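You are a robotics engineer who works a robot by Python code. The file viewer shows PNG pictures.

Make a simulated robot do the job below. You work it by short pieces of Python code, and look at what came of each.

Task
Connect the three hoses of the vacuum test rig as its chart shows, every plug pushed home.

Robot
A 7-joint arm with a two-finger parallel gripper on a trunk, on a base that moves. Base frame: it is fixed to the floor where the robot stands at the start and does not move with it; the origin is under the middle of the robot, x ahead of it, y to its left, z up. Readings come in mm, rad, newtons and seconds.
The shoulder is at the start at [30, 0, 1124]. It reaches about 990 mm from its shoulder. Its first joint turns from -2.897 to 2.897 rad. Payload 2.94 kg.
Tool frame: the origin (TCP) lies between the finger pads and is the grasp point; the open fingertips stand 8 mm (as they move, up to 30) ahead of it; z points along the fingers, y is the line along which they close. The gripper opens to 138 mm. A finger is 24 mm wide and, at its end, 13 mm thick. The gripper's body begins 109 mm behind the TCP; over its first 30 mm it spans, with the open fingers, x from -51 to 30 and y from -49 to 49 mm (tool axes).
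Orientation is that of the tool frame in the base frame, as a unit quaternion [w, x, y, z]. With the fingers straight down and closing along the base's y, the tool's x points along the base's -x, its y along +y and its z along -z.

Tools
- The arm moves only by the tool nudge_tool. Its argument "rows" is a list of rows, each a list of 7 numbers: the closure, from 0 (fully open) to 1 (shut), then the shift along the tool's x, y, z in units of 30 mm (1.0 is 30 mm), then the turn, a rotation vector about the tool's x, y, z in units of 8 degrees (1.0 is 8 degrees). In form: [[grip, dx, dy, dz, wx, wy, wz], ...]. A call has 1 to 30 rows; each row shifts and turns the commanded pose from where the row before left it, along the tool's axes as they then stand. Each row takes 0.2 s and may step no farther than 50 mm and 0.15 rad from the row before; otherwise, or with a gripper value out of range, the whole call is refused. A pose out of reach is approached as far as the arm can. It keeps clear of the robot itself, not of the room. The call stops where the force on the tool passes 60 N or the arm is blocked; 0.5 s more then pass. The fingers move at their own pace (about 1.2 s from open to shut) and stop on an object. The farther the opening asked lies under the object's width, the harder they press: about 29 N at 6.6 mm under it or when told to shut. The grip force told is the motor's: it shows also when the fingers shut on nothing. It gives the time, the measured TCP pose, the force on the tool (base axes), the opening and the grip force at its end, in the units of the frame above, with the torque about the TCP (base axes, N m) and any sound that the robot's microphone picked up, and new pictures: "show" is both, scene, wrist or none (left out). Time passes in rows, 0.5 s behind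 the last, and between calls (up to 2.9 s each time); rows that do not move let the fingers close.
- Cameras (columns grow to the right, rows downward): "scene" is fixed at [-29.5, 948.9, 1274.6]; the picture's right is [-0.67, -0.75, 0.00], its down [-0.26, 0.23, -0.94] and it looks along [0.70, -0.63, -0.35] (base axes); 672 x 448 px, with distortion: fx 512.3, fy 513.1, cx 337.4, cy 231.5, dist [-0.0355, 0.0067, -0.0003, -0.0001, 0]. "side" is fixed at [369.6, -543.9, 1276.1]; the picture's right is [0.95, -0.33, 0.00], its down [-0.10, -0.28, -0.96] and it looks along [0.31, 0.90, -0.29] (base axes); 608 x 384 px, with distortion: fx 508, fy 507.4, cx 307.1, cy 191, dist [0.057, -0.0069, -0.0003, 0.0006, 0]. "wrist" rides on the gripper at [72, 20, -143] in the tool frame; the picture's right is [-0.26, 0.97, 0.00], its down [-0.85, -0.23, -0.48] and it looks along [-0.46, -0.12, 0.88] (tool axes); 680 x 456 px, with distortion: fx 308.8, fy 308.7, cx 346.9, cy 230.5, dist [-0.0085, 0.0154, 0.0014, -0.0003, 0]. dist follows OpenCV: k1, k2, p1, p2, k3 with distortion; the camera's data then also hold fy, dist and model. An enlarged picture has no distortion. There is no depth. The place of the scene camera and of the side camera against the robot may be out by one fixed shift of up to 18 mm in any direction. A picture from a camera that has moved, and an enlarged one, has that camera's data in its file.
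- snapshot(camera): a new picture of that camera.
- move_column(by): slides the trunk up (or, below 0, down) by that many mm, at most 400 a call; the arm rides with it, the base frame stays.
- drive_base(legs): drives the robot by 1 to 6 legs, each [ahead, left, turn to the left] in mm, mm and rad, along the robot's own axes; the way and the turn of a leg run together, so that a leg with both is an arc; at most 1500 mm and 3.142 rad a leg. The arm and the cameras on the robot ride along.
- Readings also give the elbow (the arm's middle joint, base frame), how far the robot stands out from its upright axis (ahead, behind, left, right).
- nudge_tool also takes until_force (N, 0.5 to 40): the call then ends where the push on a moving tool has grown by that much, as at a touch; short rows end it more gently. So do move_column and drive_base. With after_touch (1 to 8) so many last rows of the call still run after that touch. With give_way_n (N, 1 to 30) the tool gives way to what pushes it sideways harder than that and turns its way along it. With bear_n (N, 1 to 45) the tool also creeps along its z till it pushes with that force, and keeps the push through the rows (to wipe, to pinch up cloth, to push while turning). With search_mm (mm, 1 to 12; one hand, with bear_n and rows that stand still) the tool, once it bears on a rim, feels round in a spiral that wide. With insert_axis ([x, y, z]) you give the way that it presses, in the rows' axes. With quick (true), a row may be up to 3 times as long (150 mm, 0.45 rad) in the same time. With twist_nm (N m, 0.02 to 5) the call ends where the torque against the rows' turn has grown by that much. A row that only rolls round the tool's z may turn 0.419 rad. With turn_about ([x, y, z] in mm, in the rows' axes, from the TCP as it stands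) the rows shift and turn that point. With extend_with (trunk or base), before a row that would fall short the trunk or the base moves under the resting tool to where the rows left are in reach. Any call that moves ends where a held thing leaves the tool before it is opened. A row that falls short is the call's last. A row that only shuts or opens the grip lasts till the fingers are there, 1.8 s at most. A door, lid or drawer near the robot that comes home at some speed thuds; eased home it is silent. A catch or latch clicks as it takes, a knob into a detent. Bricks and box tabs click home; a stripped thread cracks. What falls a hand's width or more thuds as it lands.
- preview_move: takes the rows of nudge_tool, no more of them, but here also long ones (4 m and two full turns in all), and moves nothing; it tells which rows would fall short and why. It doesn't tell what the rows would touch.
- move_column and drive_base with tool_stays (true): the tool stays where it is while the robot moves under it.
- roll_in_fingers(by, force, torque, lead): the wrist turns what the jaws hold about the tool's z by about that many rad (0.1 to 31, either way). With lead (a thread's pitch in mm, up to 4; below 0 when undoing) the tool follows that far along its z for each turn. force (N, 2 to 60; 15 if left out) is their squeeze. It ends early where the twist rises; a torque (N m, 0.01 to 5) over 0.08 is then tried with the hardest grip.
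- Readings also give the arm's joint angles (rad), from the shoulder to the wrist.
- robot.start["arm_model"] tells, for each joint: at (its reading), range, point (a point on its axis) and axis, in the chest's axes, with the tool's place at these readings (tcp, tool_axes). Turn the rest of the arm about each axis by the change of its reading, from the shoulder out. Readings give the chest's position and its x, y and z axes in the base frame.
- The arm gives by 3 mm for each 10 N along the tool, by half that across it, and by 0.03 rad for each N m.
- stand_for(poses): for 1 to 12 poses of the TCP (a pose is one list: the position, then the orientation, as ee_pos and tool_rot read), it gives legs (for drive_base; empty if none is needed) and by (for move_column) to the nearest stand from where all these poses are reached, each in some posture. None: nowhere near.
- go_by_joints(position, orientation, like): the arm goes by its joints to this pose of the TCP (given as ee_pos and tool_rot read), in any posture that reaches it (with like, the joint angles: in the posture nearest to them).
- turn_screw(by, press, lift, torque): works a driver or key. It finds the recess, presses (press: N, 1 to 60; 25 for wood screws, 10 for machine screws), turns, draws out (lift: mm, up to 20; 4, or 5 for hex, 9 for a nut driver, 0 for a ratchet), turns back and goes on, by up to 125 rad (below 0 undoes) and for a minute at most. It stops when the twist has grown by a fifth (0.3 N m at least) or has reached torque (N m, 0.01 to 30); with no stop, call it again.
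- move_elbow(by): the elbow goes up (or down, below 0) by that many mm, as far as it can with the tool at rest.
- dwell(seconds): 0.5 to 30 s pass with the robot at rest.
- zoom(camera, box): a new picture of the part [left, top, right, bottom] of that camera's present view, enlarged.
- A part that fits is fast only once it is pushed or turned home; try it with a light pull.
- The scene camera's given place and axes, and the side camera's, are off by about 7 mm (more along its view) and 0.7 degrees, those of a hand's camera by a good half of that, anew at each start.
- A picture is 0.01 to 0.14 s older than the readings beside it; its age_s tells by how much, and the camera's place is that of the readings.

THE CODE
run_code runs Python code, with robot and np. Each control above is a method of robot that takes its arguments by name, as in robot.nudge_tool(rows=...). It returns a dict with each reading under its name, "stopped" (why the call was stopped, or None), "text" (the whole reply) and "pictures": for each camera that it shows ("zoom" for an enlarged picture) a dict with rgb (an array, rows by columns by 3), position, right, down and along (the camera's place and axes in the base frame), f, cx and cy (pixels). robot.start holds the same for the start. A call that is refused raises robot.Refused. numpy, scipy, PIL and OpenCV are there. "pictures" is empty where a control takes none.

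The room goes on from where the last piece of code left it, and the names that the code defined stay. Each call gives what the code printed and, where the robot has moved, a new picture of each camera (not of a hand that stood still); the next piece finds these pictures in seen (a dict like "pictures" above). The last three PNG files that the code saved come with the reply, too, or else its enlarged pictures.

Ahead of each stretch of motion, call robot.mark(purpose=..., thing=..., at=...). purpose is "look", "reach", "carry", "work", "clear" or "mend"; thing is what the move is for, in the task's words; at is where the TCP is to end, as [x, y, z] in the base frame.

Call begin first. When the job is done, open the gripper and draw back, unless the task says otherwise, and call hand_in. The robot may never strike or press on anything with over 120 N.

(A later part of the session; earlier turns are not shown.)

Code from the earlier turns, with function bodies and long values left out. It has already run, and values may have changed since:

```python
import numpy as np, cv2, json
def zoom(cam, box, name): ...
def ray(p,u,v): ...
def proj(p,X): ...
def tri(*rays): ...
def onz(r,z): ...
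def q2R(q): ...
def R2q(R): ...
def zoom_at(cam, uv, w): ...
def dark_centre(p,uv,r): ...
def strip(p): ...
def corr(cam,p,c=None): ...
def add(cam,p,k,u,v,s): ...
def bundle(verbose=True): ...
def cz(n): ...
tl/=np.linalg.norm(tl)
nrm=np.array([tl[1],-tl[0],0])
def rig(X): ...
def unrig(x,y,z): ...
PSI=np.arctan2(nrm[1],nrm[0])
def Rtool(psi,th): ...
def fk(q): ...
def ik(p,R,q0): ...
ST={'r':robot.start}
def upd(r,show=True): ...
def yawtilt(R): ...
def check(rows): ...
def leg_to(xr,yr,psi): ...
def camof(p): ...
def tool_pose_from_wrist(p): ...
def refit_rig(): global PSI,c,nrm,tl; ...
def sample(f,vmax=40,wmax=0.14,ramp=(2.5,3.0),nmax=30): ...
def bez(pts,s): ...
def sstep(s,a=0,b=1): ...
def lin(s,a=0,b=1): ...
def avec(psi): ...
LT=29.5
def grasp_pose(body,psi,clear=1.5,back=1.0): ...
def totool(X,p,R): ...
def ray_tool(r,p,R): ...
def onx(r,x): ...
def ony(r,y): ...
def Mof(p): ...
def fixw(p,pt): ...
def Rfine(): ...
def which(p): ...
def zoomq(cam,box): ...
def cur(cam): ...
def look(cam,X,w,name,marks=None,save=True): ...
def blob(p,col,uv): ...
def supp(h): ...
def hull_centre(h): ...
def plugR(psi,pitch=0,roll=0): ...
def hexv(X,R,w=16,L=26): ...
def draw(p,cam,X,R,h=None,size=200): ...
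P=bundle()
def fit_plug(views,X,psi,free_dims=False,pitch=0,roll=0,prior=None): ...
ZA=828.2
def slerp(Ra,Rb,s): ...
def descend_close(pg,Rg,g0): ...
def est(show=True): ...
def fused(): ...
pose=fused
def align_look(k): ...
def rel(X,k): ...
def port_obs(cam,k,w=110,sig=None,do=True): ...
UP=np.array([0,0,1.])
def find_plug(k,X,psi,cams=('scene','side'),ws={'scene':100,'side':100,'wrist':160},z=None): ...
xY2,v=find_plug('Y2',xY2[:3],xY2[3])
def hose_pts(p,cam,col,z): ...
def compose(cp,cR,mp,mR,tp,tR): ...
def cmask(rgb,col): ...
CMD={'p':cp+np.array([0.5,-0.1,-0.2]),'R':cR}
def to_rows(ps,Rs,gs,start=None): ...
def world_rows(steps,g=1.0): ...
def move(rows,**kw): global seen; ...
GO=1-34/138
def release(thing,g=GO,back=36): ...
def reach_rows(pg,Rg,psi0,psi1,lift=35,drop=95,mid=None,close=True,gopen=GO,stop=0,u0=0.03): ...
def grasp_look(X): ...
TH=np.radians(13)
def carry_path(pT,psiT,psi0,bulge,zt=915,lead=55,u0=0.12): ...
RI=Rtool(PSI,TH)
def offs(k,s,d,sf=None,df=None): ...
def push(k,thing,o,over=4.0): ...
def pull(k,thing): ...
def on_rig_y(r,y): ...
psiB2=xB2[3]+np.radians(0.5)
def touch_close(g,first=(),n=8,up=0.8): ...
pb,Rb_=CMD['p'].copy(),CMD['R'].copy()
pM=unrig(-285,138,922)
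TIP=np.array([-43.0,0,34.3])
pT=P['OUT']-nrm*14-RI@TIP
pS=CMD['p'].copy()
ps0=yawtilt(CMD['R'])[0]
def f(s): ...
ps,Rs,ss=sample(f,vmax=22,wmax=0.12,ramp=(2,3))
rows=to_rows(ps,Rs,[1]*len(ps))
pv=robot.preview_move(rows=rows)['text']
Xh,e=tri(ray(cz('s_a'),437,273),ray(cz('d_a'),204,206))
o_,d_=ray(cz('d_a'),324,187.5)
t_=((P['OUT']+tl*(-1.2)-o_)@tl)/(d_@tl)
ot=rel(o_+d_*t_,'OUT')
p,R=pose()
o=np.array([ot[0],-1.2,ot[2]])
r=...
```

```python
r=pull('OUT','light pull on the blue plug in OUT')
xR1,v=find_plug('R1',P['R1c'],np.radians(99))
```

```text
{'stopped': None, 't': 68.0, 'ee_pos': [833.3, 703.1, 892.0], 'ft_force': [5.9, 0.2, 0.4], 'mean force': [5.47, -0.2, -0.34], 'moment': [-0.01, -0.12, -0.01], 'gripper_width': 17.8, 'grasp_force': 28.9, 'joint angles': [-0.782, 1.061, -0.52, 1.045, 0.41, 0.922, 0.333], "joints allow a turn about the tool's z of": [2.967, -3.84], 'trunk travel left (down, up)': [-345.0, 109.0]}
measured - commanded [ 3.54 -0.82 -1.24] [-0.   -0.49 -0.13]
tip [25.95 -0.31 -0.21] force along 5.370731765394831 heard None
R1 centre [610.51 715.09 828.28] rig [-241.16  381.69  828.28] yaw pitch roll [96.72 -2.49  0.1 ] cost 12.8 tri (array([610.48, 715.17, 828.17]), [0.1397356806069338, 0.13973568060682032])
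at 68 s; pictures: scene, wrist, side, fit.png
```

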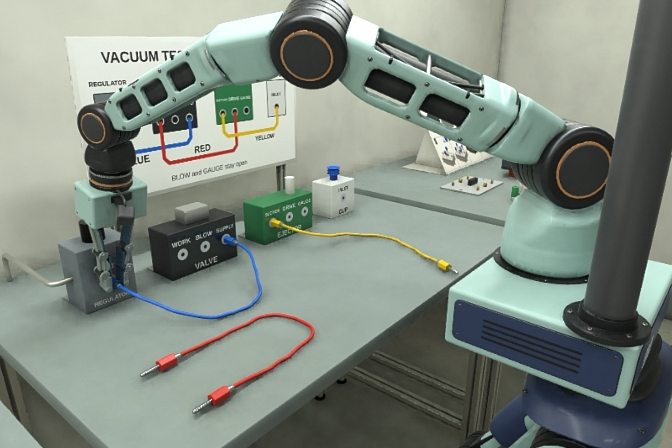

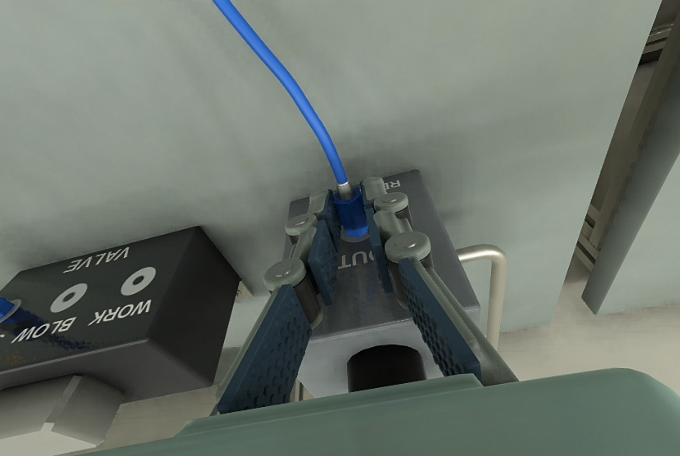

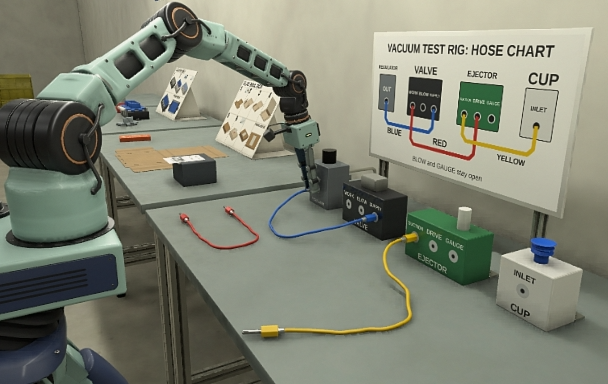

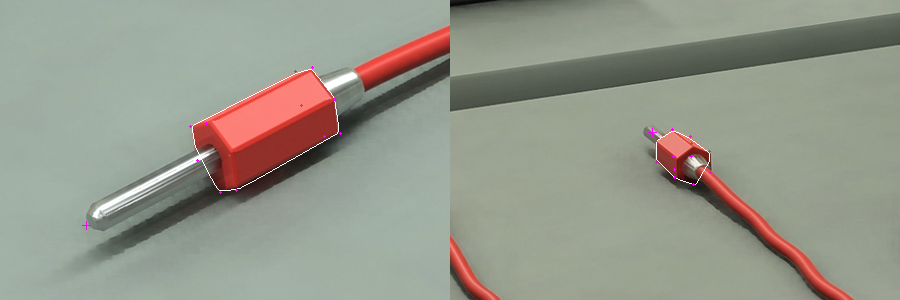

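```python
def pick(thing,xy,psi0,psi,lift=25,drop=80,mid=None,g=GO):
    pg,Rg=grasp_pose([xy[0],xy[1],0],psi,clear=0.0,back=2.3)
    rows,ps,Rs=reach_rows(pg,Rg,psi0,psi,lift=lift,drop=drop,close=False,stop=2.5,mid=mid,gopen=g); print(check(rows),pg)
    pv=robot.preview_move(rows=rows)['text']; print(pv)
    if not pv.startswith('every row is in reach'): return None
    robot.mark(purpose='reach',thing=thing,at=[float(x) for x in pg])
    r=move(rows)
    if r['stopped']: return r
    pm=pose()[0]; e=(pg-pm); e[2]=0; e*=0.6; Rk=CMD['R'].copy(); pk=CMD['p'].copy()
    r=move(touch_close(g,first=[e*0.5-UP*1.2,e*0.5-UP*1.2],n=8),until_force=3,after_touch=3)
    p,R=pose(); print('grasp',p-pg,np.degrees(yawtilt(R)))
    CMD['p']=np.r_[(p[:2]+(pm+e)[:2])/2,p[2]]; CMD['R']=Rk
    X=np.array([xy[0],xy[1],ZA]); m=[CMD['p']+CMD['R']@TIP]
    look('scene',X,100,'s_g',m); look('side',X,100,'d_g',m); look('wrist',X,200,'w_g',m)
    return r
r=release('blue plug in OUT')
pm,Rm=pose(); CMD['p']=CMD['p']+0.4*(pm-CMD['p'])*[1,1,0]
look('scene',P['OUT']-nrm*15,100,'s_p',save=False)
psiR1=np.radians(98.8)
r=pick('red hose, first plug',[610.5,715.1],PSI,psiR1)
```

```text
{'stopped': None, 't': 69.9, 'ee_pos': [821.0, 702.6, 926.0], 'ft_force': [-0.8, -0.1, -0.6], 'moment': [-0.05, 0.01, 0.01], 'gripper_width': 33.7, 'grasp_force': 0.2, 'joint angles': [-0.796, 0.995, -0.525, 1.072, 0.393, 0.972, 0.337], "joints allow a turn about the tool's z of": [2.967, -3.84], 'trunk travel left (down, up)': [-344.0, 110.0]}
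measured - commanded [ 0.23 -0.78 -1.99] [-0.03  0.14  0.03]
(16, np.float64(25.5), np.float64(0.138)) [611.87 706.27 852.44]
every row is in reach
{'stopped': None, 't': 73.6, 'ee_pos': [612.0, 705.7, 853.5], 'ft_force': [0.2, -0.6, -0.3], 'moment': [0.02, -0.02, 0.01], 'gripper_width': 33.7, 'grasp_force': 0.2, 'joint angles': [-0.602, 0.717, 0.059, 1.759, 0.272, 0.543, -1.152], "joints allow a turn about the tool's z of": [4.712, -2.793], 'trunk travel left (down, up)': [-344.0, 110.0]}
measured - commanded [-0.43 -0.67 -2.27] [-0.04 -0.33 -0.02]
{'stopped': None, 't': 76.0, 'ee_pos': [612.3, 706.1, 852.2], 'ft_force': [0.0, 0.1, -0.4], 'mean force': [-0.01, 0.13, -0.41], 'moment': [-0.02, 0.03, 0.04], 'gripper_width': 18.1, 'grasp_force': 29.0, 'joint angles': [-0.602, 0.723, 0.059, 1.754, 0.272, 0.543, -1.15], "joints allow a turn about the tool's z of": [4.712, -2.793], 'a touch in row 4; it went on from row 11': '', 'trunk travel left (down, up)': [-343.0, 110.0]}
measured - commanded [ 0.13 -0.19  6.52] [ 0.01 -0.19  0.02]
grasp [ 0.42 -0.01 -0.64] [98.82 12.99]
s_g [[170.7, 308.8]]
d_g [[271.7, 165.7]]
w_g [[388.3, 381.1]]
at 76 s; pictures: scene, wrist, side, s_g.png, d_g.png, w_g.png
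```

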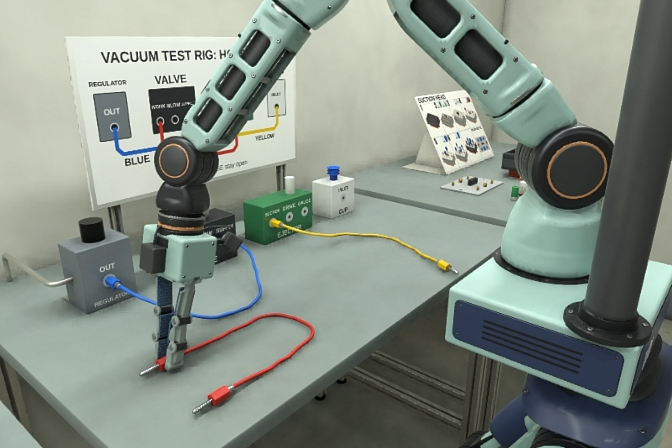

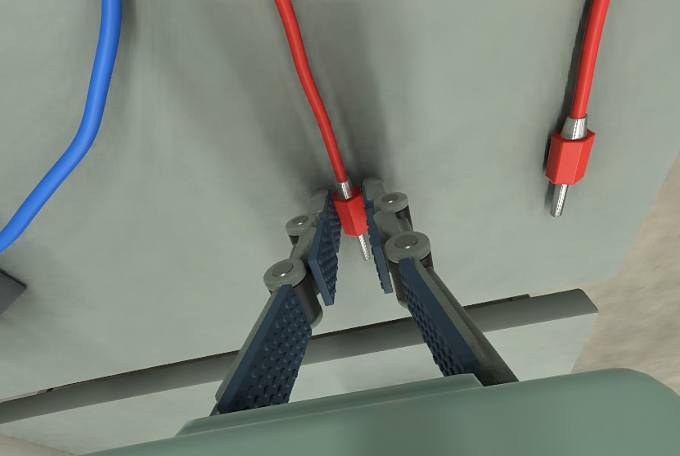

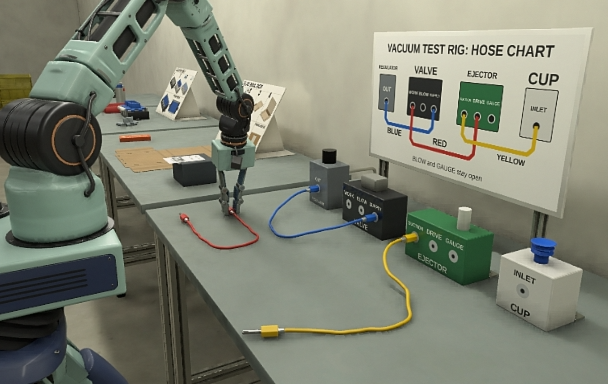

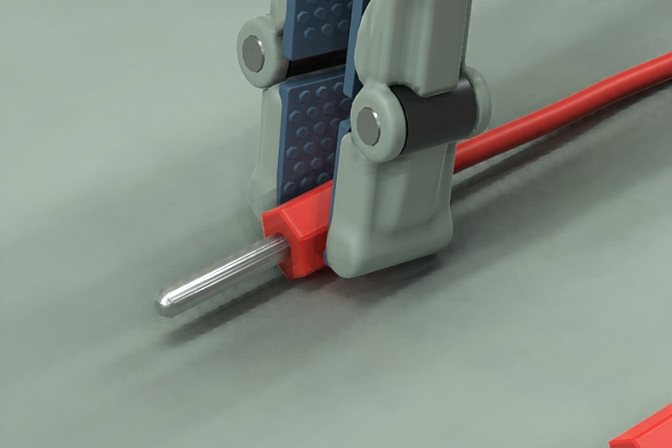

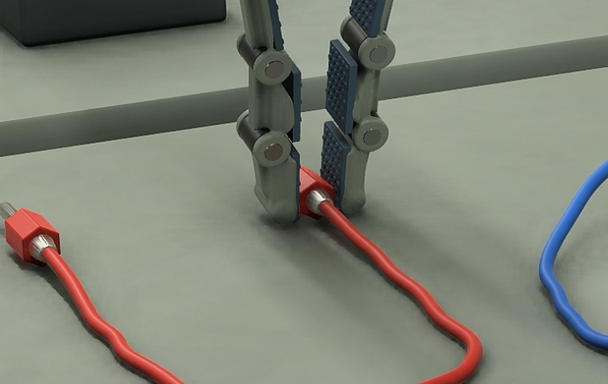

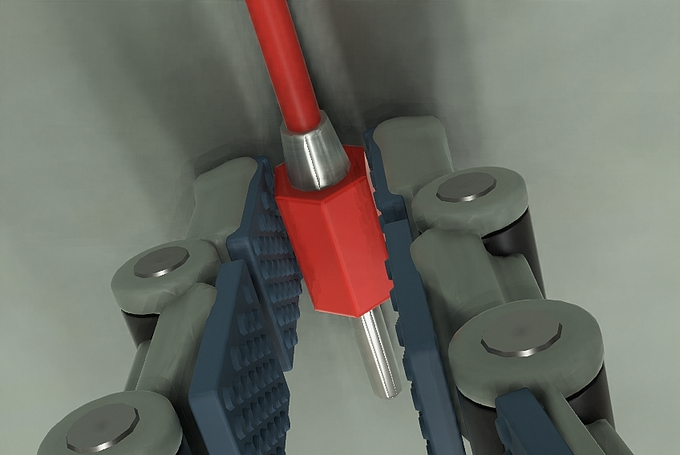

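```python
TIP=np.array([-43.3,0,34.2]); pT=P['DRIVE']-nrm*14-RI@TIP
pS=CMD['p'].copy(); ps0=yawtilt(CMD['R'])[0]
pts=[pS,pS+UP*48,unrig(-205,372,965),unrig(-150,170,955),unrig(-190,-110,925),pT-nrm*62+UP*6,pT]
def f(s): return bez(pts,s),Rtool(ps0+(PSI-ps0)*lin(s,0.28,0.9),TH)
ps,Rs,ss=sample(f,vmax=30,wmax=0.12,ramp=(5,5))
rows=to_rows(ps,Rs,[1]*len(ps)); print(check(rows))
for p_,R_ in list(zip(ps,Rs))[::2]: print(rig(p_+R_[:,2]*LT),round(np.degrees(yawtilt(R_)[0])))
pv=robot.preview_move(rows=rows)['text']; print(pv)
if pv.startswith('every row is in reach') and len(rows)<=30:
    robot.mark(purpose='carry',thing='red hose, first plug to ejector DRIVE',at=[float(x) for x in pT])
    r=move(rows); align_look('DRIVE')
```

```text
(26, np.float64(29.8), np.float64(0.119))
[-241.02  379.12  826.03] 99
[-237.18  376.61  849.29] 99
[-221.43  348.62  882.94] 99
[-204.32  294.87  900.88] 93
[-190.87  236.74  907.69] 82
[-180.06  177.56  909.12] 72
[-170.52  118.09  907.19] 62
[-161.07   58.61  902.71] 53
[-150.17   -0.59  895.9 ] 43
[-134.71  -58.66  886.45] 31
[-111.27 -103.53  875.66] 18
[ -83.53 -122.26  867.64] 9
[ -60.24 -125.04  863.88] 9
every row is in reach
{'stopped': None, 't': 81.7, 'ee_pos': [866.0, 243.5, 894.5], 'ft_force': [0.8, -0.3, 0.4], 'moment': [0.0, 0.01, -0.02], 'gripper_width': 18.1, 'grasp_force': 28.7, 'joint angles': [-0.037, 0.744, -0.396, 1.623, 0.541, 0.648, -0.644], "joints allow a turn about the tool's z of": [4.014, -3.491], 'trunk travel left (down, up)': [-343.0, 110.0]}
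measured - commanded [0.86 0.91 2.49] [ 0.04 -0.42 -0.03]
s_a [[291.9, 217.5], [315.9, 217.9]]
d_a [[359.4, 187.5], [328.7, 185.9]]
w_a [[351.6, 272.4], [339.7, 227.9]]
at 82 s; pictures: scene, wrist, side, s_a.png, d_a.png, w_a.png
```

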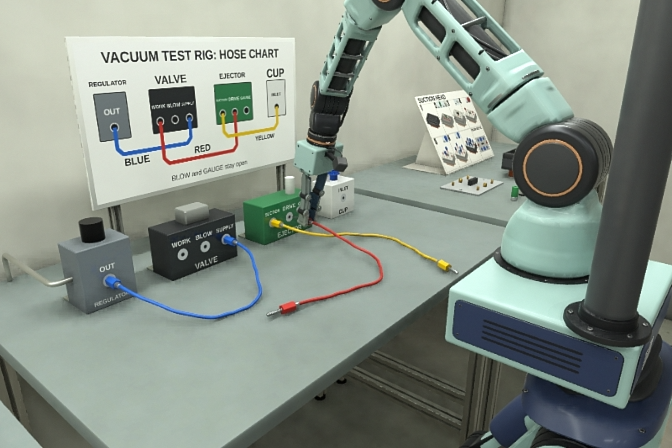

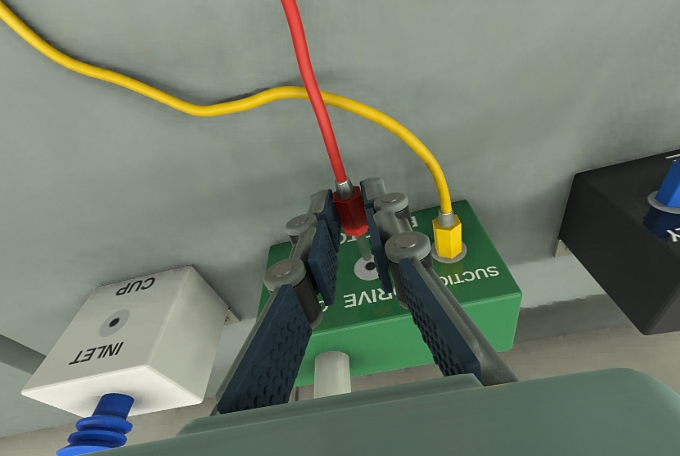

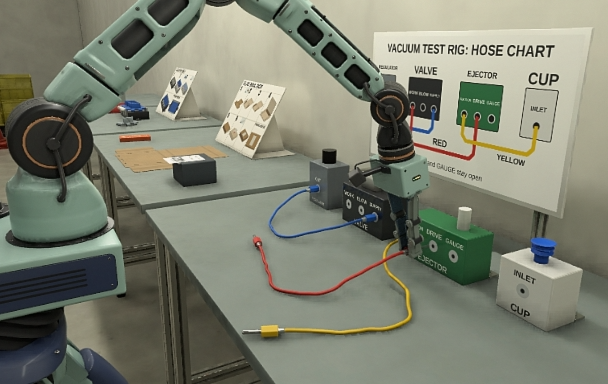

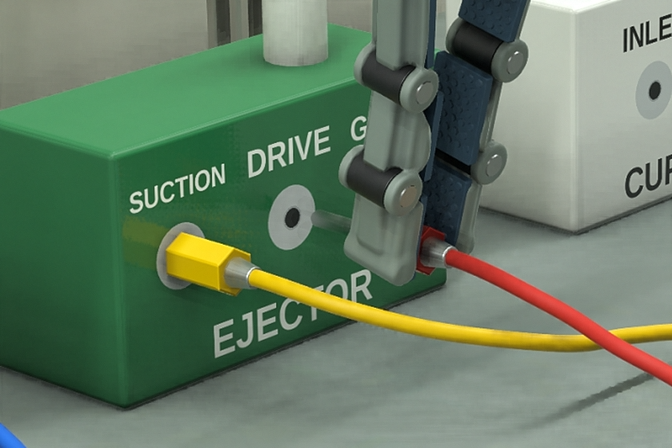

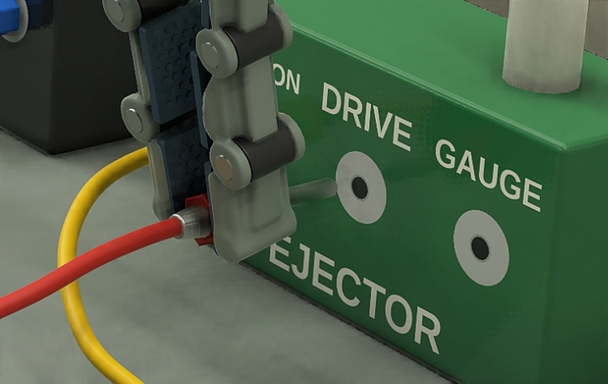

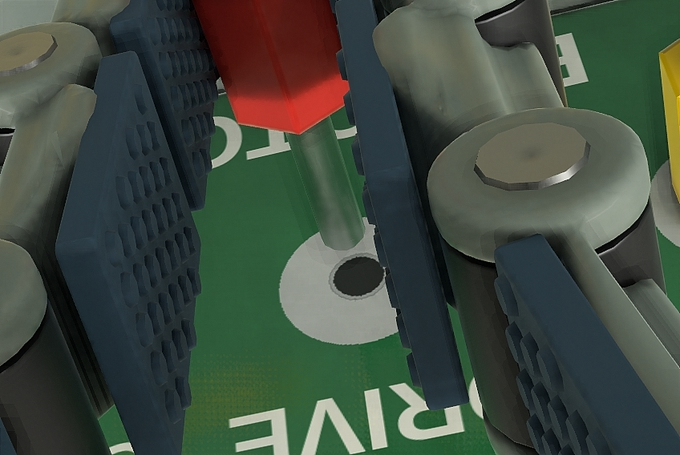

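```python
o=offs('DRIVE',(318,219),(328,187.5),(448,255),(179,227))
if abs(o[1])<3 and abs(o[2])<3.5:
    r=push('DRIVE','red plug into ejector DRIVE',o); align_look('DRIVE')
```

```text
tip [-13.46   0.33   2.53] [0.05 0.05]
ferrule [-75.65  -0.57   2.28] [0.43 0.43]
by pose [-12.84   0.72   2.86]
{'stopped': None, 't': 85.5, 'ee_pos': [906.2, 249.6, 892.7], 'ft_force': [-8.8, -0.9, 3.2], 'moment': [-0.01, 0.05, 0.04], 'gripper_width': 18.1, 'grasp_force': 28.4, 'joint angles': [-0.044, 0.853, -0.426, 1.428, 0.552, 0.757, -0.595], "joints allow a turn about the tool's z of": [3.84, -3.316], 'trunk travel left (down, up)': [-343.0, 110.0], 'heard': 'snap'}
measured - commanded [-3.83  0.25  2.61] [0.12 0.31 0.14]
tip [26.61  0.71 -0.16] force along -8.832152496922042 heard snap
s_a [[370.5, 233.0], [317.0, 218.8]]
d_a [[268.9, 201.4], [328.3, 186.3]]
w_a [[290.5, 91.8], [339.7, 227.9]]
at 85 s; pictures: scene, wrist, side, s_a.png, d_a.png, w_a.png
```

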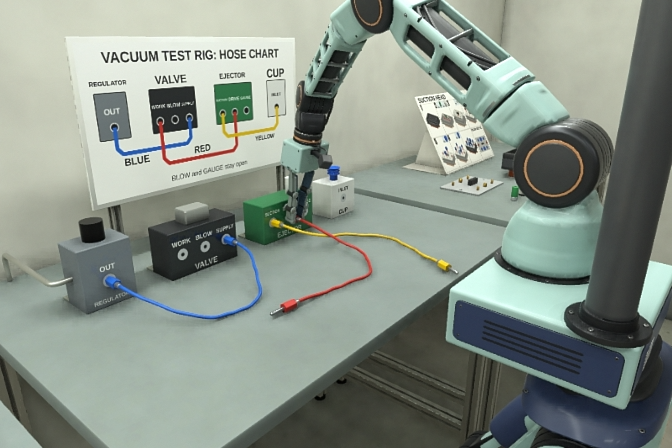

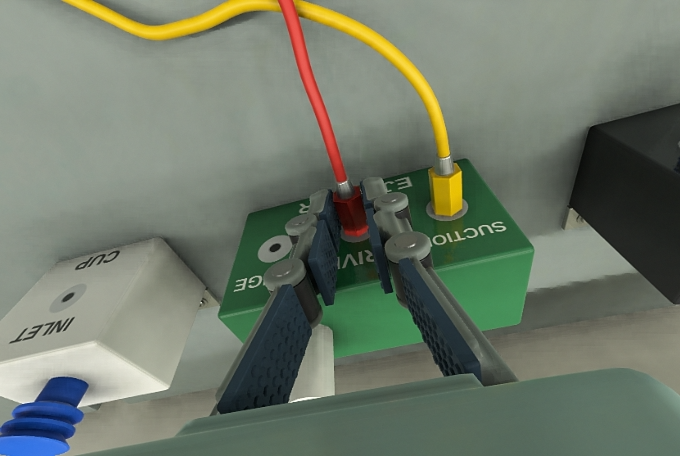

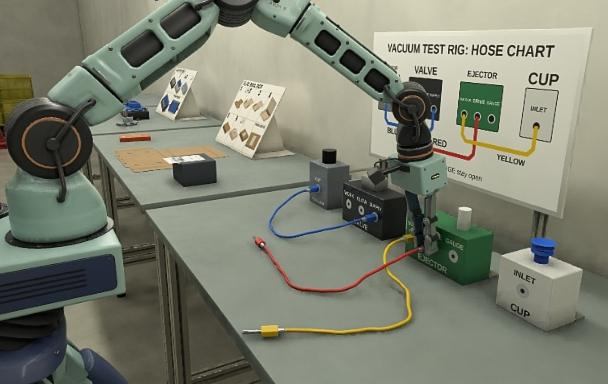

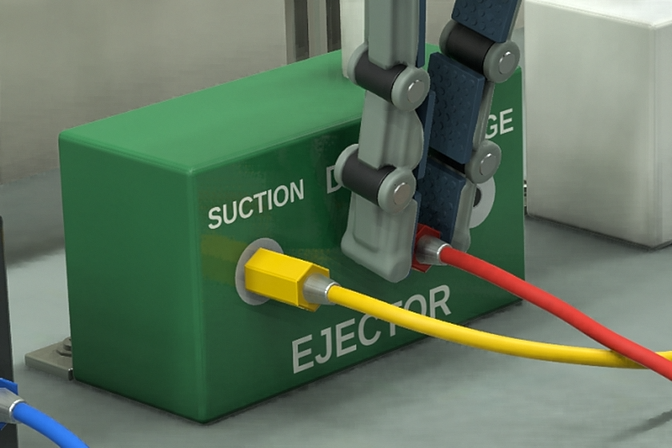

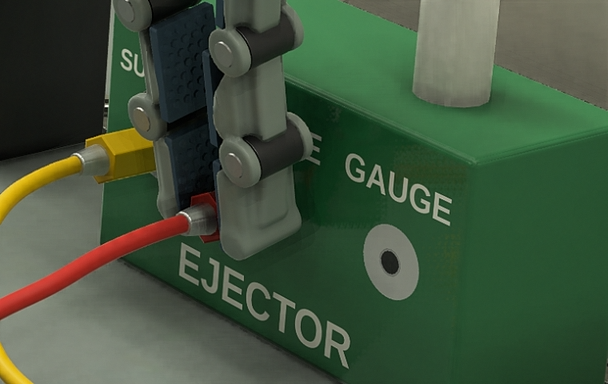

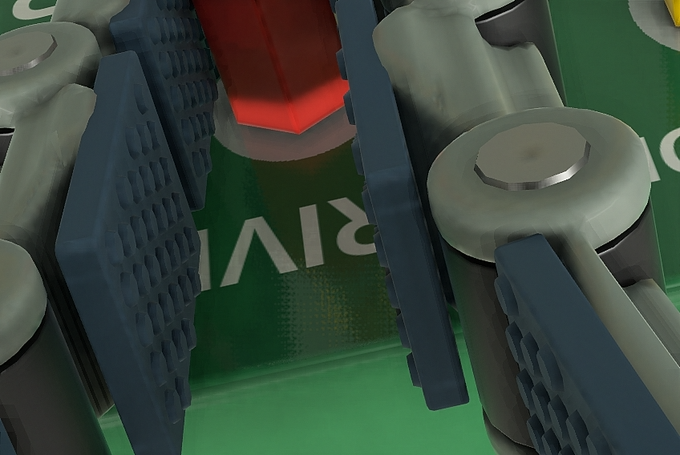

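```python
r=pull('DRIVE','light pull on the red plug in DRIVE')
X=onz(ray(cur('scene'),290,306),ZA); print(rig(X))
xR2,v=find_plug('R2',X,np.radians(100))
look('scene',xR2[:3],100,'s_r2'); look('side',xR2[:3],100,'d_r2')
```

```text
{'stopped': None, 't': 86.5, 'ee_pos': [906.1, 249.6, 892.3], 'ft_force': [3.9, 0.7, 1.8], 'mean force': [3.65, 1.4, 1.15], 'moment': [0.04, -0.05, 0.0], 'gripper_width': 18.1, 'grasp_force': 29.2, 'joint angles': [-0.042, 0.841, -0.421, 1.449, 0.557, 0.733, -0.606], "joints allow a turn about the tool's z of": [3.84, -3.316], 'trunk travel left (down, up)': [-343.0, 110.0]}
measured - commanded [3.68 1.14 2.23] [ 0.12 -0.48  0.08]
tip [27.53  0.3   0.13] force along 3.824559874882504 heard None
[-260.82  142.14  828.2 ]
R2 centre [630.87 476.58 828.39] rig [-258.51  142.94  828.39] yaw pitch roll [94.13 -1.35 -6.27] cost 6.2 tri (array([630.92, 476.59, 828.3 ]), [0.07767239790428145, 0.0776723979040971])
at 87 s; pictures: scene, wrist, side, fit.png, s_r2.png, d_r2.png
```

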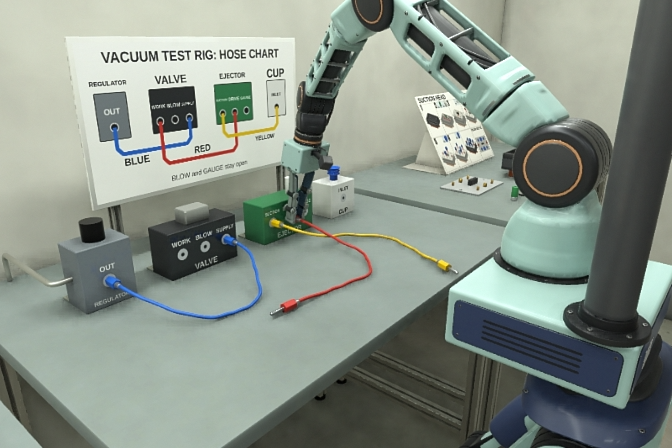

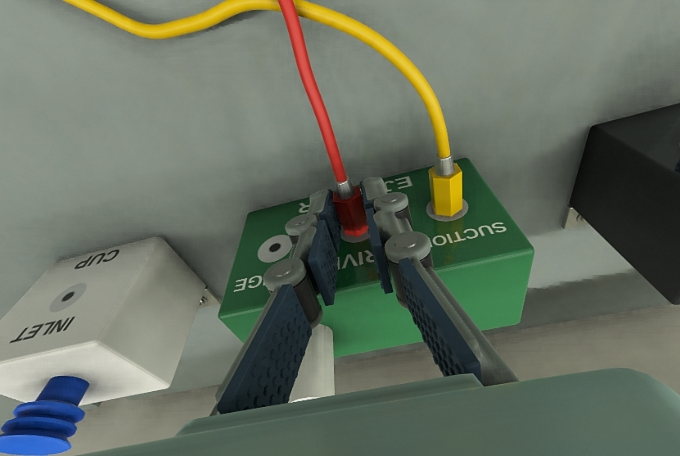

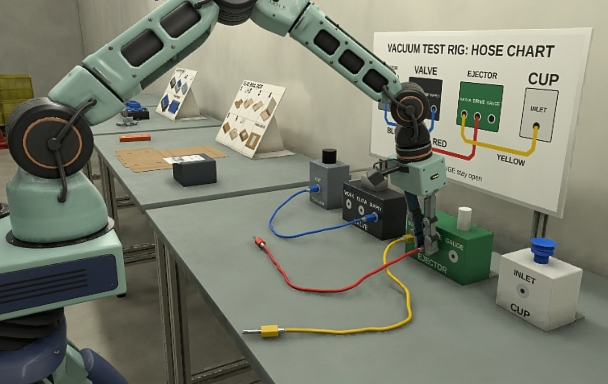

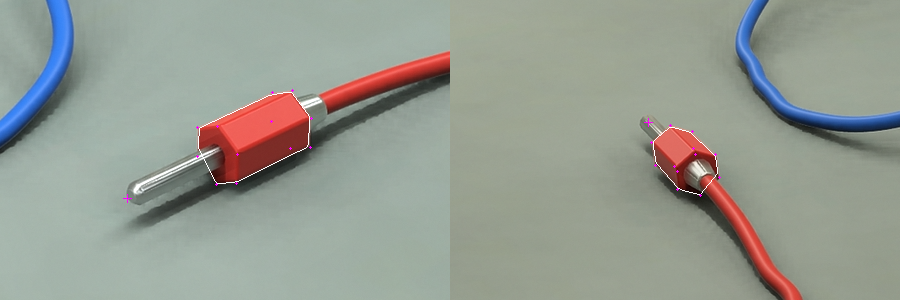

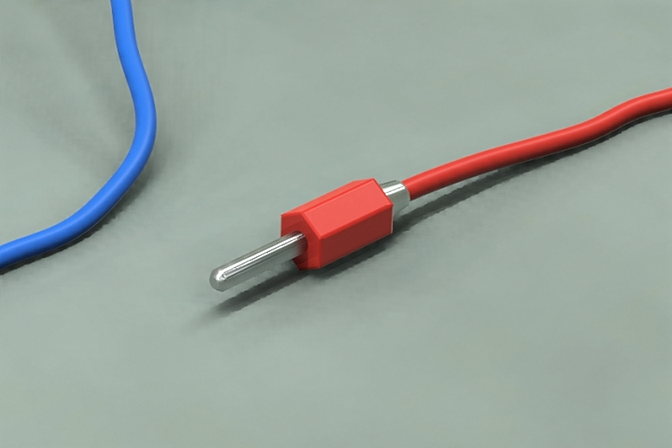

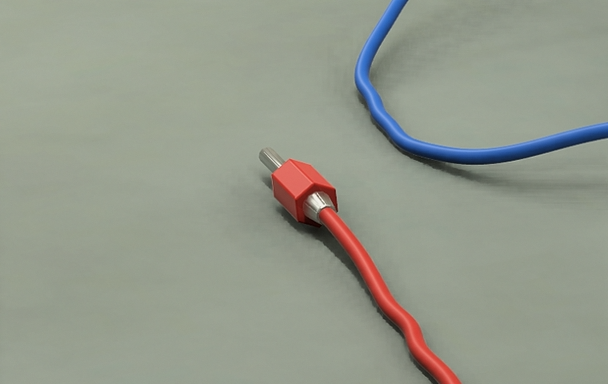

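```python
Xt,e=tri(ray(cz('s_r2'),222,279),ray(cz('d_r2'),267,156)); d=Xt-xR2[:3]; psiR2=np.arctan2(d[1],d[0]); print(Xt,e,np.degrees(psiR2),np.linalg.norm(d))
r=release('red plug in DRIVE')
pm,Rm=pose(); CMD['p']=CMD['p']+0.6*(pm-CMD['p'])
x2,v=find_plug('R2',xR2[:3],psiR2)
if np.linalg.norm(x2[:3]-xR2[:3])<1.5:
    r=pick('red hose, second plug',x2[:2],PSI,psiR2,lift=30,drop=85)
```

```text
[626.95 516.18 828.08] [0.05613158005096268, 0.056131580050859824] 95.65570060139466 39.798926679321184
{'stopped': None, 't': 88.4, 'ee_pos': [893.1, 245.4, 927.9], 'ft_force': [0.4, 0.4, 0.0], 'moment': [-0.01, -0.02, -0.02], 'gripper_width': 33.7, 'grasp_force': 0.0, 'joint angles': [-0.063, 0.766, -0.449, 1.478, 0.517, 0.782, -0.585], "joints allow a turn about the tool's z of": [3.84, -3.316], 'trunk travel left (down, up)': [-343.0, 111.0]}
measured - commanded [-0.57 -0.54  3.16] [-0.17 -0.15  0.2 ]
R2 centre [630.81 476.65 828.43] rig [-258.55  143.02  828.43] yaw pitch roll [93.74 -1.62 -6.96] cost 6.2 tri (array([630.86, 476.66, 828.34]), [0.05870416169122824, 0.05870416169095761])
(18, np.float64(28.7), np.float64(0.134)) [631.69 467.76 852.44]
every row is in reach
{'stopped': None, 't': 92.3, 'ee_pos': [631.1, 468.2, 852.2], 'ft_force': [-0.2, 0.2, 0.2], 'moment': [-0.01, -0.05, 0.01], 'gripper_width': 33.7, 'grasp_force': 0.0, 'joint angles': [-0.079, 0.522, 0.108, 2.178, 0.415, 0.424, -1.724], "joints allow a turn about the tool's z of": [5.411, -2.618], 'trunk travel left (down, up)': [-343.0, 111.0]}
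measured - commanded [-0.21  0.36 -2.43] [-0.04 -0.13  0.07]
{'stopped': None, 't': 94.5, 'ee_pos': [631.1, 468.3, 852.5], 'ft_force': [0.7, -0.3, 1.0], 'mean force': [-0.05, 0.25, 0.38], 'moment': [-0.01, 0.01, 0.01], 'gripper_width': 17.6, 'grasp_force': 28.5, 'joint angles': [-0.079, 0.52, 0.108, 2.178, 0.414, 0.424, -1.723], "joints allow a turn about the tool's z of": [5.411, -2.618], 'a touch in row 3; it went on from row 11': '', 'trunk travel left (down, up)': [-343.0, 110.0]}
measured - commanded [-0.31  0.33  7.47] [-0.05 -0.16  0.06]
grasp [-0.16 -0.11  0.3 ] [95.71 12.93]
s_g [[219.0, 276.2]]
d_g [[265.4, 151.9]]
w_g [[390.4, 386.2]]
at 95 s; pictures: scene, wrist, side, s_g.png, d_g.png, w_g.png
```

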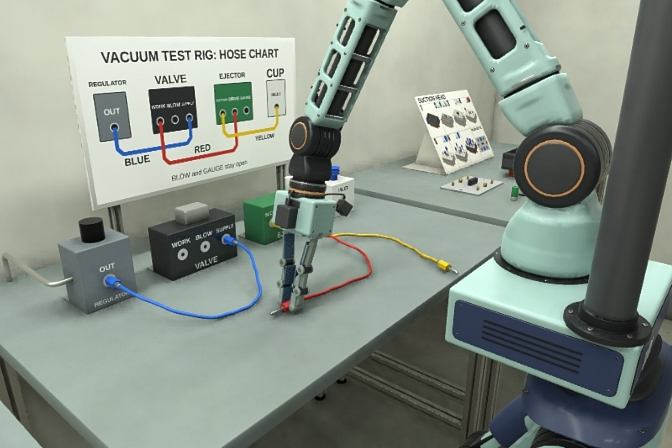

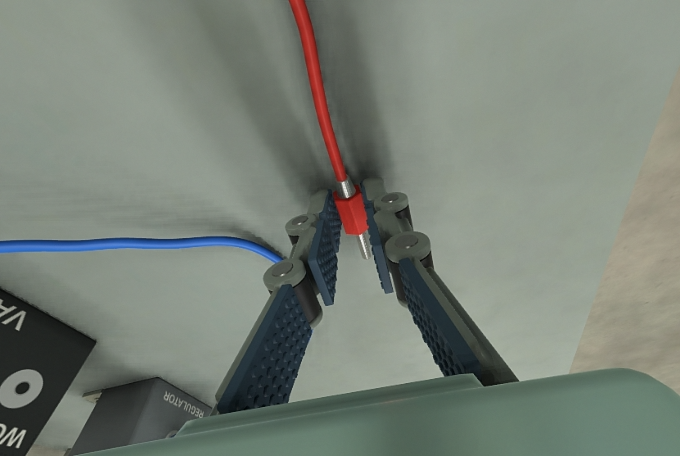

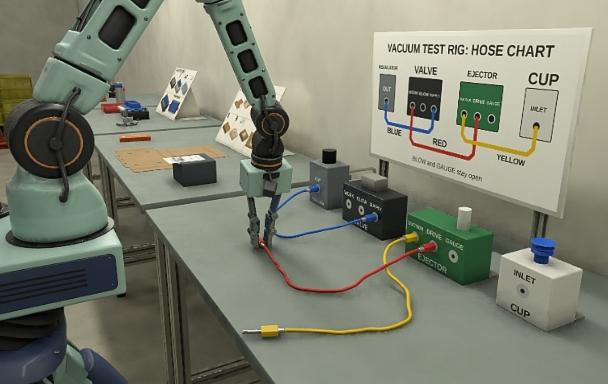

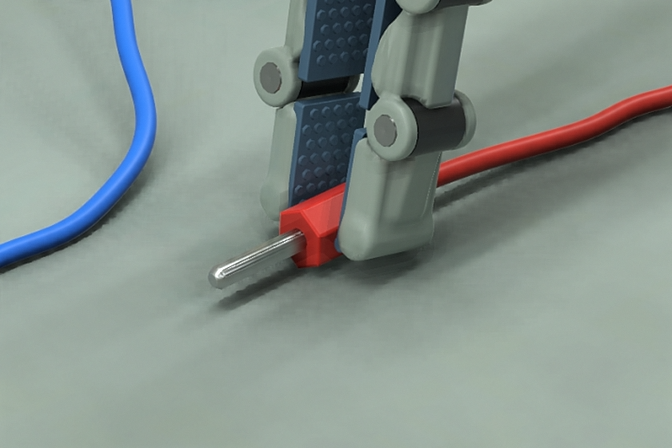

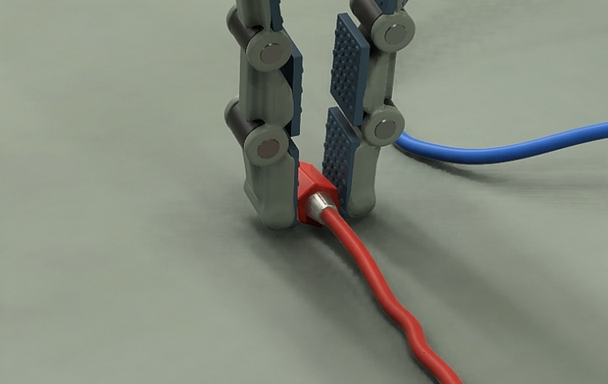

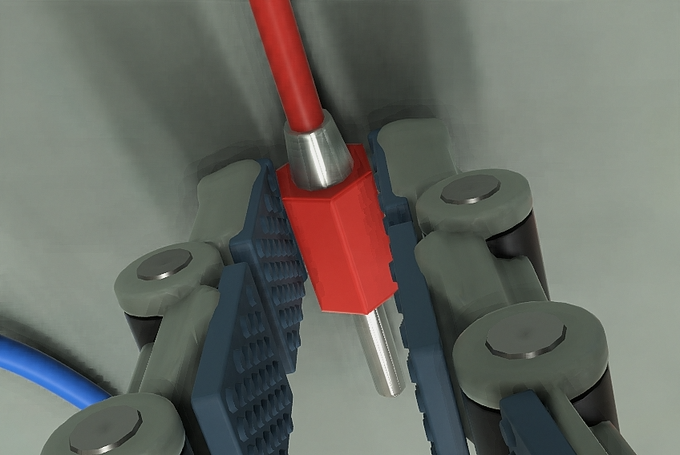

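```python
TIP=np.array([-43.0,0,34.7]); pT=P['WORK']-nrm*14-RI@TIP
ps,Rs,ss=sample(carry_path(pT,PSI,psiR2,tl*30-nrm*10,zt=915),vmax=20,wmax=0.115,ramp=(4,3))
rows=to_rows(ps,Rs,[1]*len(ps)); print(check(rows),pT)
pv=robot.preview_move(rows=rows)['text']; print(pv)
if pv.startswith('every row is in reach'):
    robot.mark(purpose='carry',thing='red hose, second plug to valve WORK',at=[float(x) for x in pT])
    r=move(rows); align_look('WORK')
```

```text
(19, np.float64(17.9), np.float64(0.11)) [817.34 543.92 892.86]
every row is in reach
{'stopped': None, 't': 98.7, 'ee_pos': [817.8, 544.2, 893.8], 'ft_force': [-0.1, -1.3, 0.4], 'moment': [-0.01, 0.03, 0.02], 'gripper_width': 17.6, 'grasp_force': 28.8, 'joint angles': [-0.67, 0.798, -0.511, 1.573, 0.476, 0.661, -0.021], "joints allow a turn about the tool's z of": [3.491, -4.014], 'trunk travel left (down, up)': [-343.0, 110.0]}
measured - commanded [0.28 0.07 0.33] [ 0.28 -0.29  0.09]
s_a [[290.7, 204.8], [317.0, 214.6]]
d_a [[352.7, 185.1], [324.7, 188.4]]
w_a [[357.4, 286.5], [339.5, 228.0]]
at 99 s; pictures: scene, wrist, side, s_a.png, d_a.png, w_a.png
```

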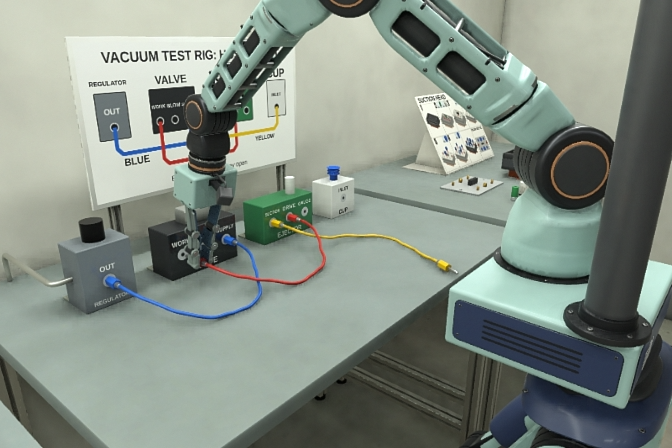

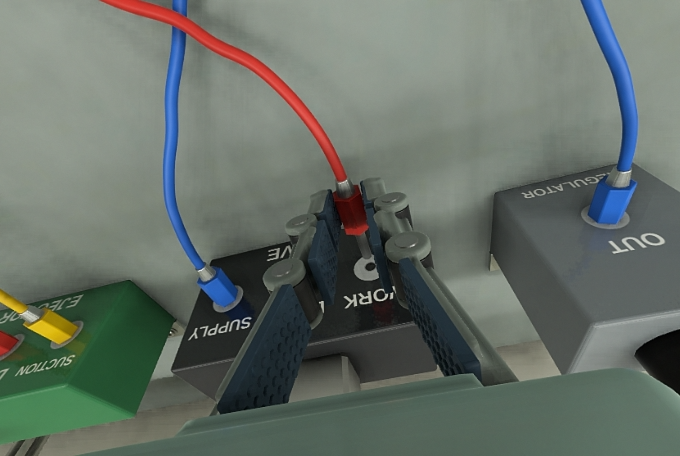

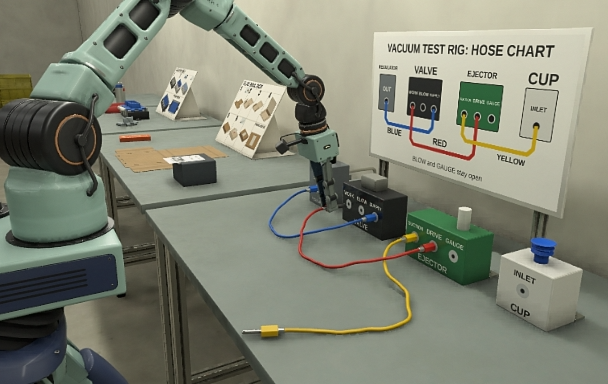

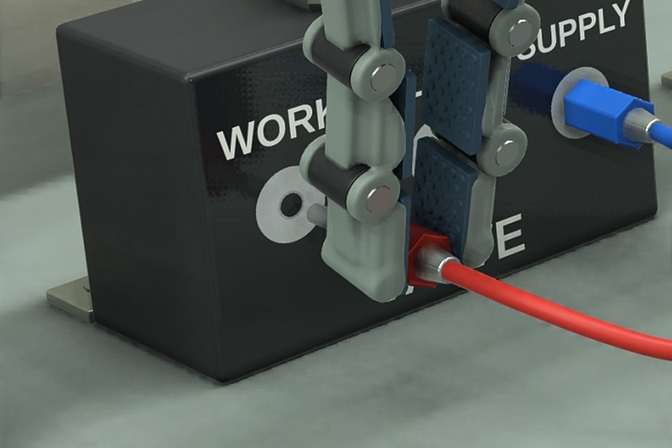

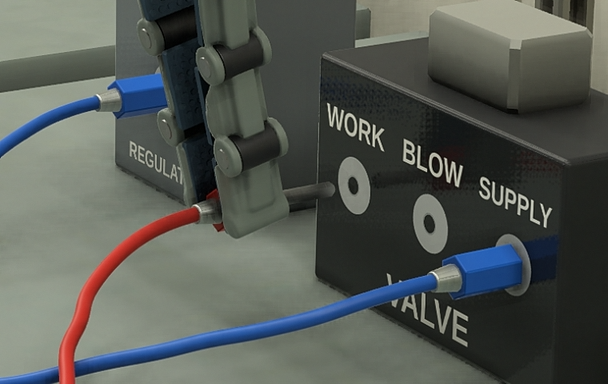

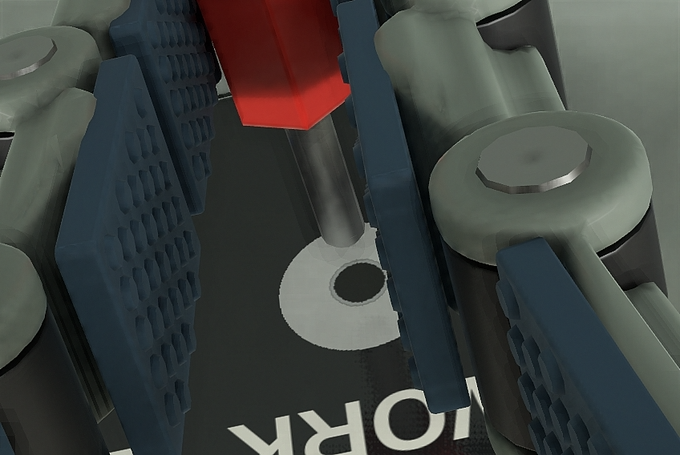

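```python
o=offs('WORK',(316,214),(327,189),(447,268),(198,212))
if abs(o[1])<3 and abs(o[2])<3.5:
    r=push('WORK','red plug into valve WORK',o); align_look('WORK')
```

```text
tip [-12.62  -0.11   0.37] [0.06 0.06]
ferrule [-74.46  -0.8    0.43] [0.04 0.04]
by pose [-13.57   0.21   0.62]
{'stopped': None, 't': 102.9, 'ee_pos': [857.4, 550.8, 893.0], 'ft_force': [-8.3, -2.3, 4.7], 'moment': [-0.06, 0.04, -0.01], 'gripper_width': 17.6, 'grasp_force': 28.8, 'joint angles': [-0.607, 0.895, -0.503, 1.379, 0.469, 0.763, 0.0], "joints allow a turn about the tool's z of": [3.316, -3.84], 'trunk travel left (down, up)': [-343.0, 110.0], 'heard': 'snap'}
measured - commanded [-3.73 -0.24  0.66] [0.01 0.03 0.02]
tip [25.88  0.49  0.26] force along -8.558198273915126 heard snap
s_a [[369.6, 236.9], [317.8, 215.2]]
d_a [[272.5, 198.3], [324.0, 188.2]]
w_a [[292.9, 94.1], [339.7, 227.8]]
at 103 s; pictures: scene, wrist, side, s_a.png, d_a.png, w_a.png
```

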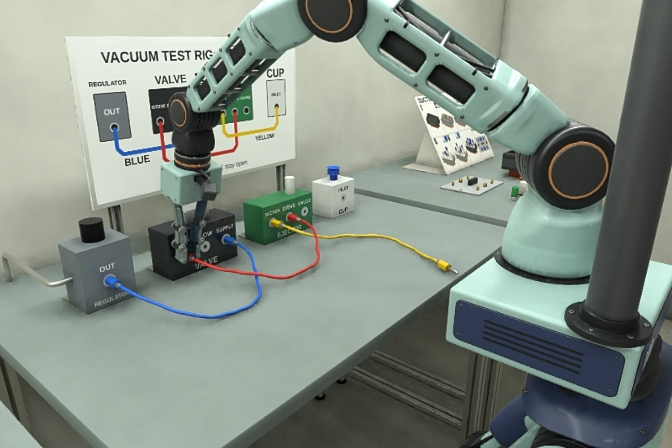

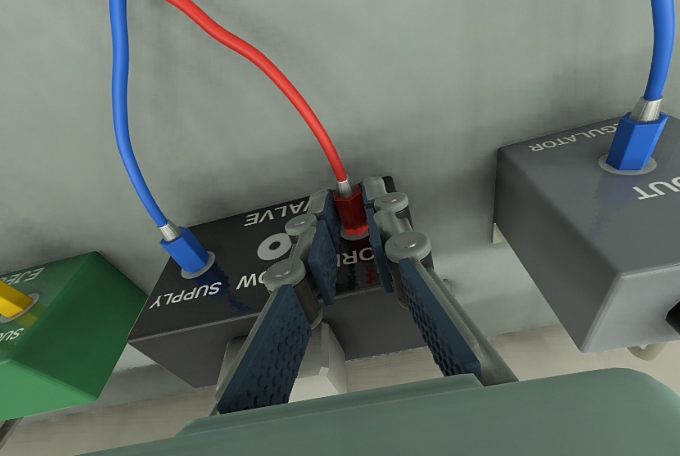

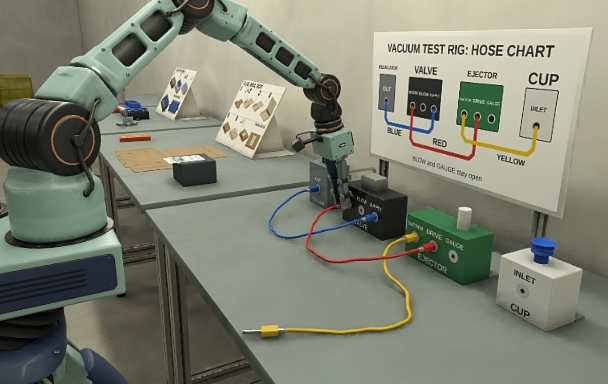

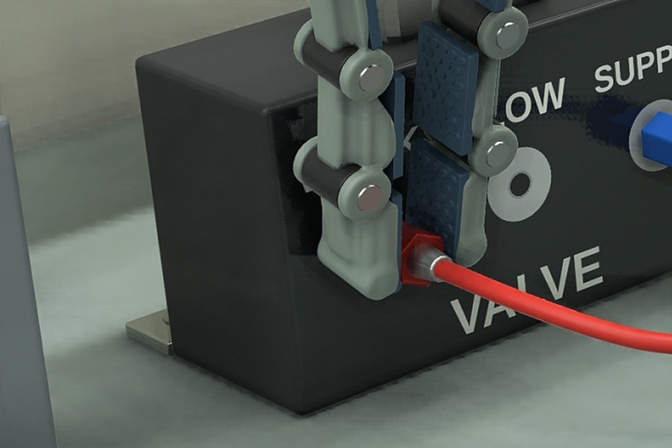

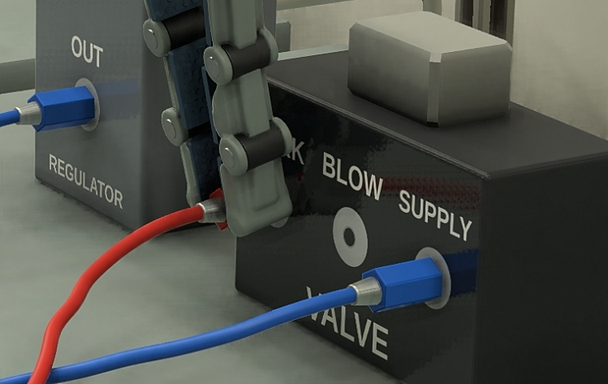

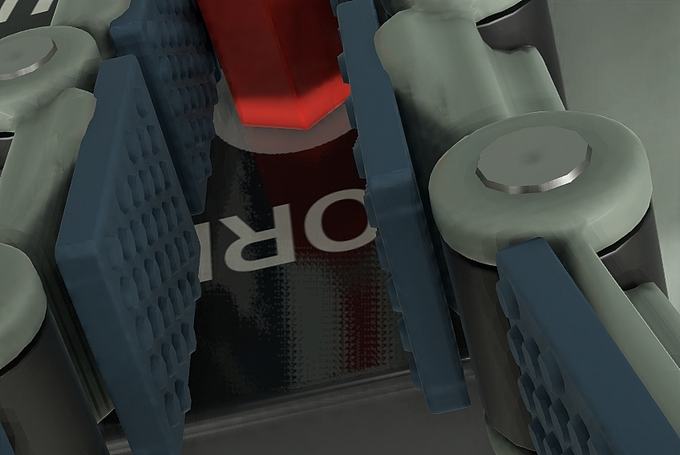

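```python
r=pull('WORK','light pull on the red plug in WORK')
ok=np.array(r['mean force'])@nrm>2 and r.get('heard') is None
if ok:
    r=release('red plug in WORK')
    pm,Rm=pose(); CMD['p']=CMD['p']+0.5*(pm-CMD['p'])
xY2,v=find_plug('Y2',xY2[:3],xY2[3])
look('scene',xY2[:3],100,'s_y2'); look('side',xY2[:3],100,'d_y2')
```

```text
{'stopped': None, 't': 104.0, 'ee_pos': [857.3, 550.8, 892.8], 'ft_force': [3.8, 1.1, 2.0], 'mean force': [3.47, 0.99, 0.96], 'moment': [0.03, -0.05, 0.04], 'gripper_width': 17.6, 'grasp_force': 29.0, 'joint angles': [-0.613, 0.885, -0.501, 1.396, 0.469, 0.745, -0.003], "joints allow a turn about the tool's z of": [3.316, -3.84], 'trunk travel left (down, up)': [-343.0, 110.0]}
measured - commanded [3.13 0.88 0.35] [ 0.16 -0.29  0.07]
tip [26.17  0.59  0.24] force along 3.582410506158029 heard None
{'stopped': None, 't': 106.1, 'ee_pos': [847.3, 550.2, 926.6], 'ft_force': [-0.5, 0.8, 1.0], 'moment': [-0.02, -0.03, 0.0], 'gripper_width': 34.0, 'grasp_force': 0.1, 'joint angles': [-0.639, 0.819, -0.525, 1.421, 0.436, 0.792, 0.017], "joints allow a turn about the tool's z of": [3.316, -3.84], 'trunk travel left (down, up)': [-343.0, 110.0]}
measured - commanded [ 1.24  0.82 -1.41] [-0.22 -0.02  0.04]
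Y2 centre [554.72 126.94 828.43] rig [-388.62 -190.4   828.43] yaw pitch roll [166.52   0.68  -3.37] cost 13.9 tri (array([554.74, 126.91, 828.42]), [0.3149588576670495, 0.31495885766709436])
at 106 s; pictures: scene, wrist, side, fit.png, s_y2.png, d_y2.png
```

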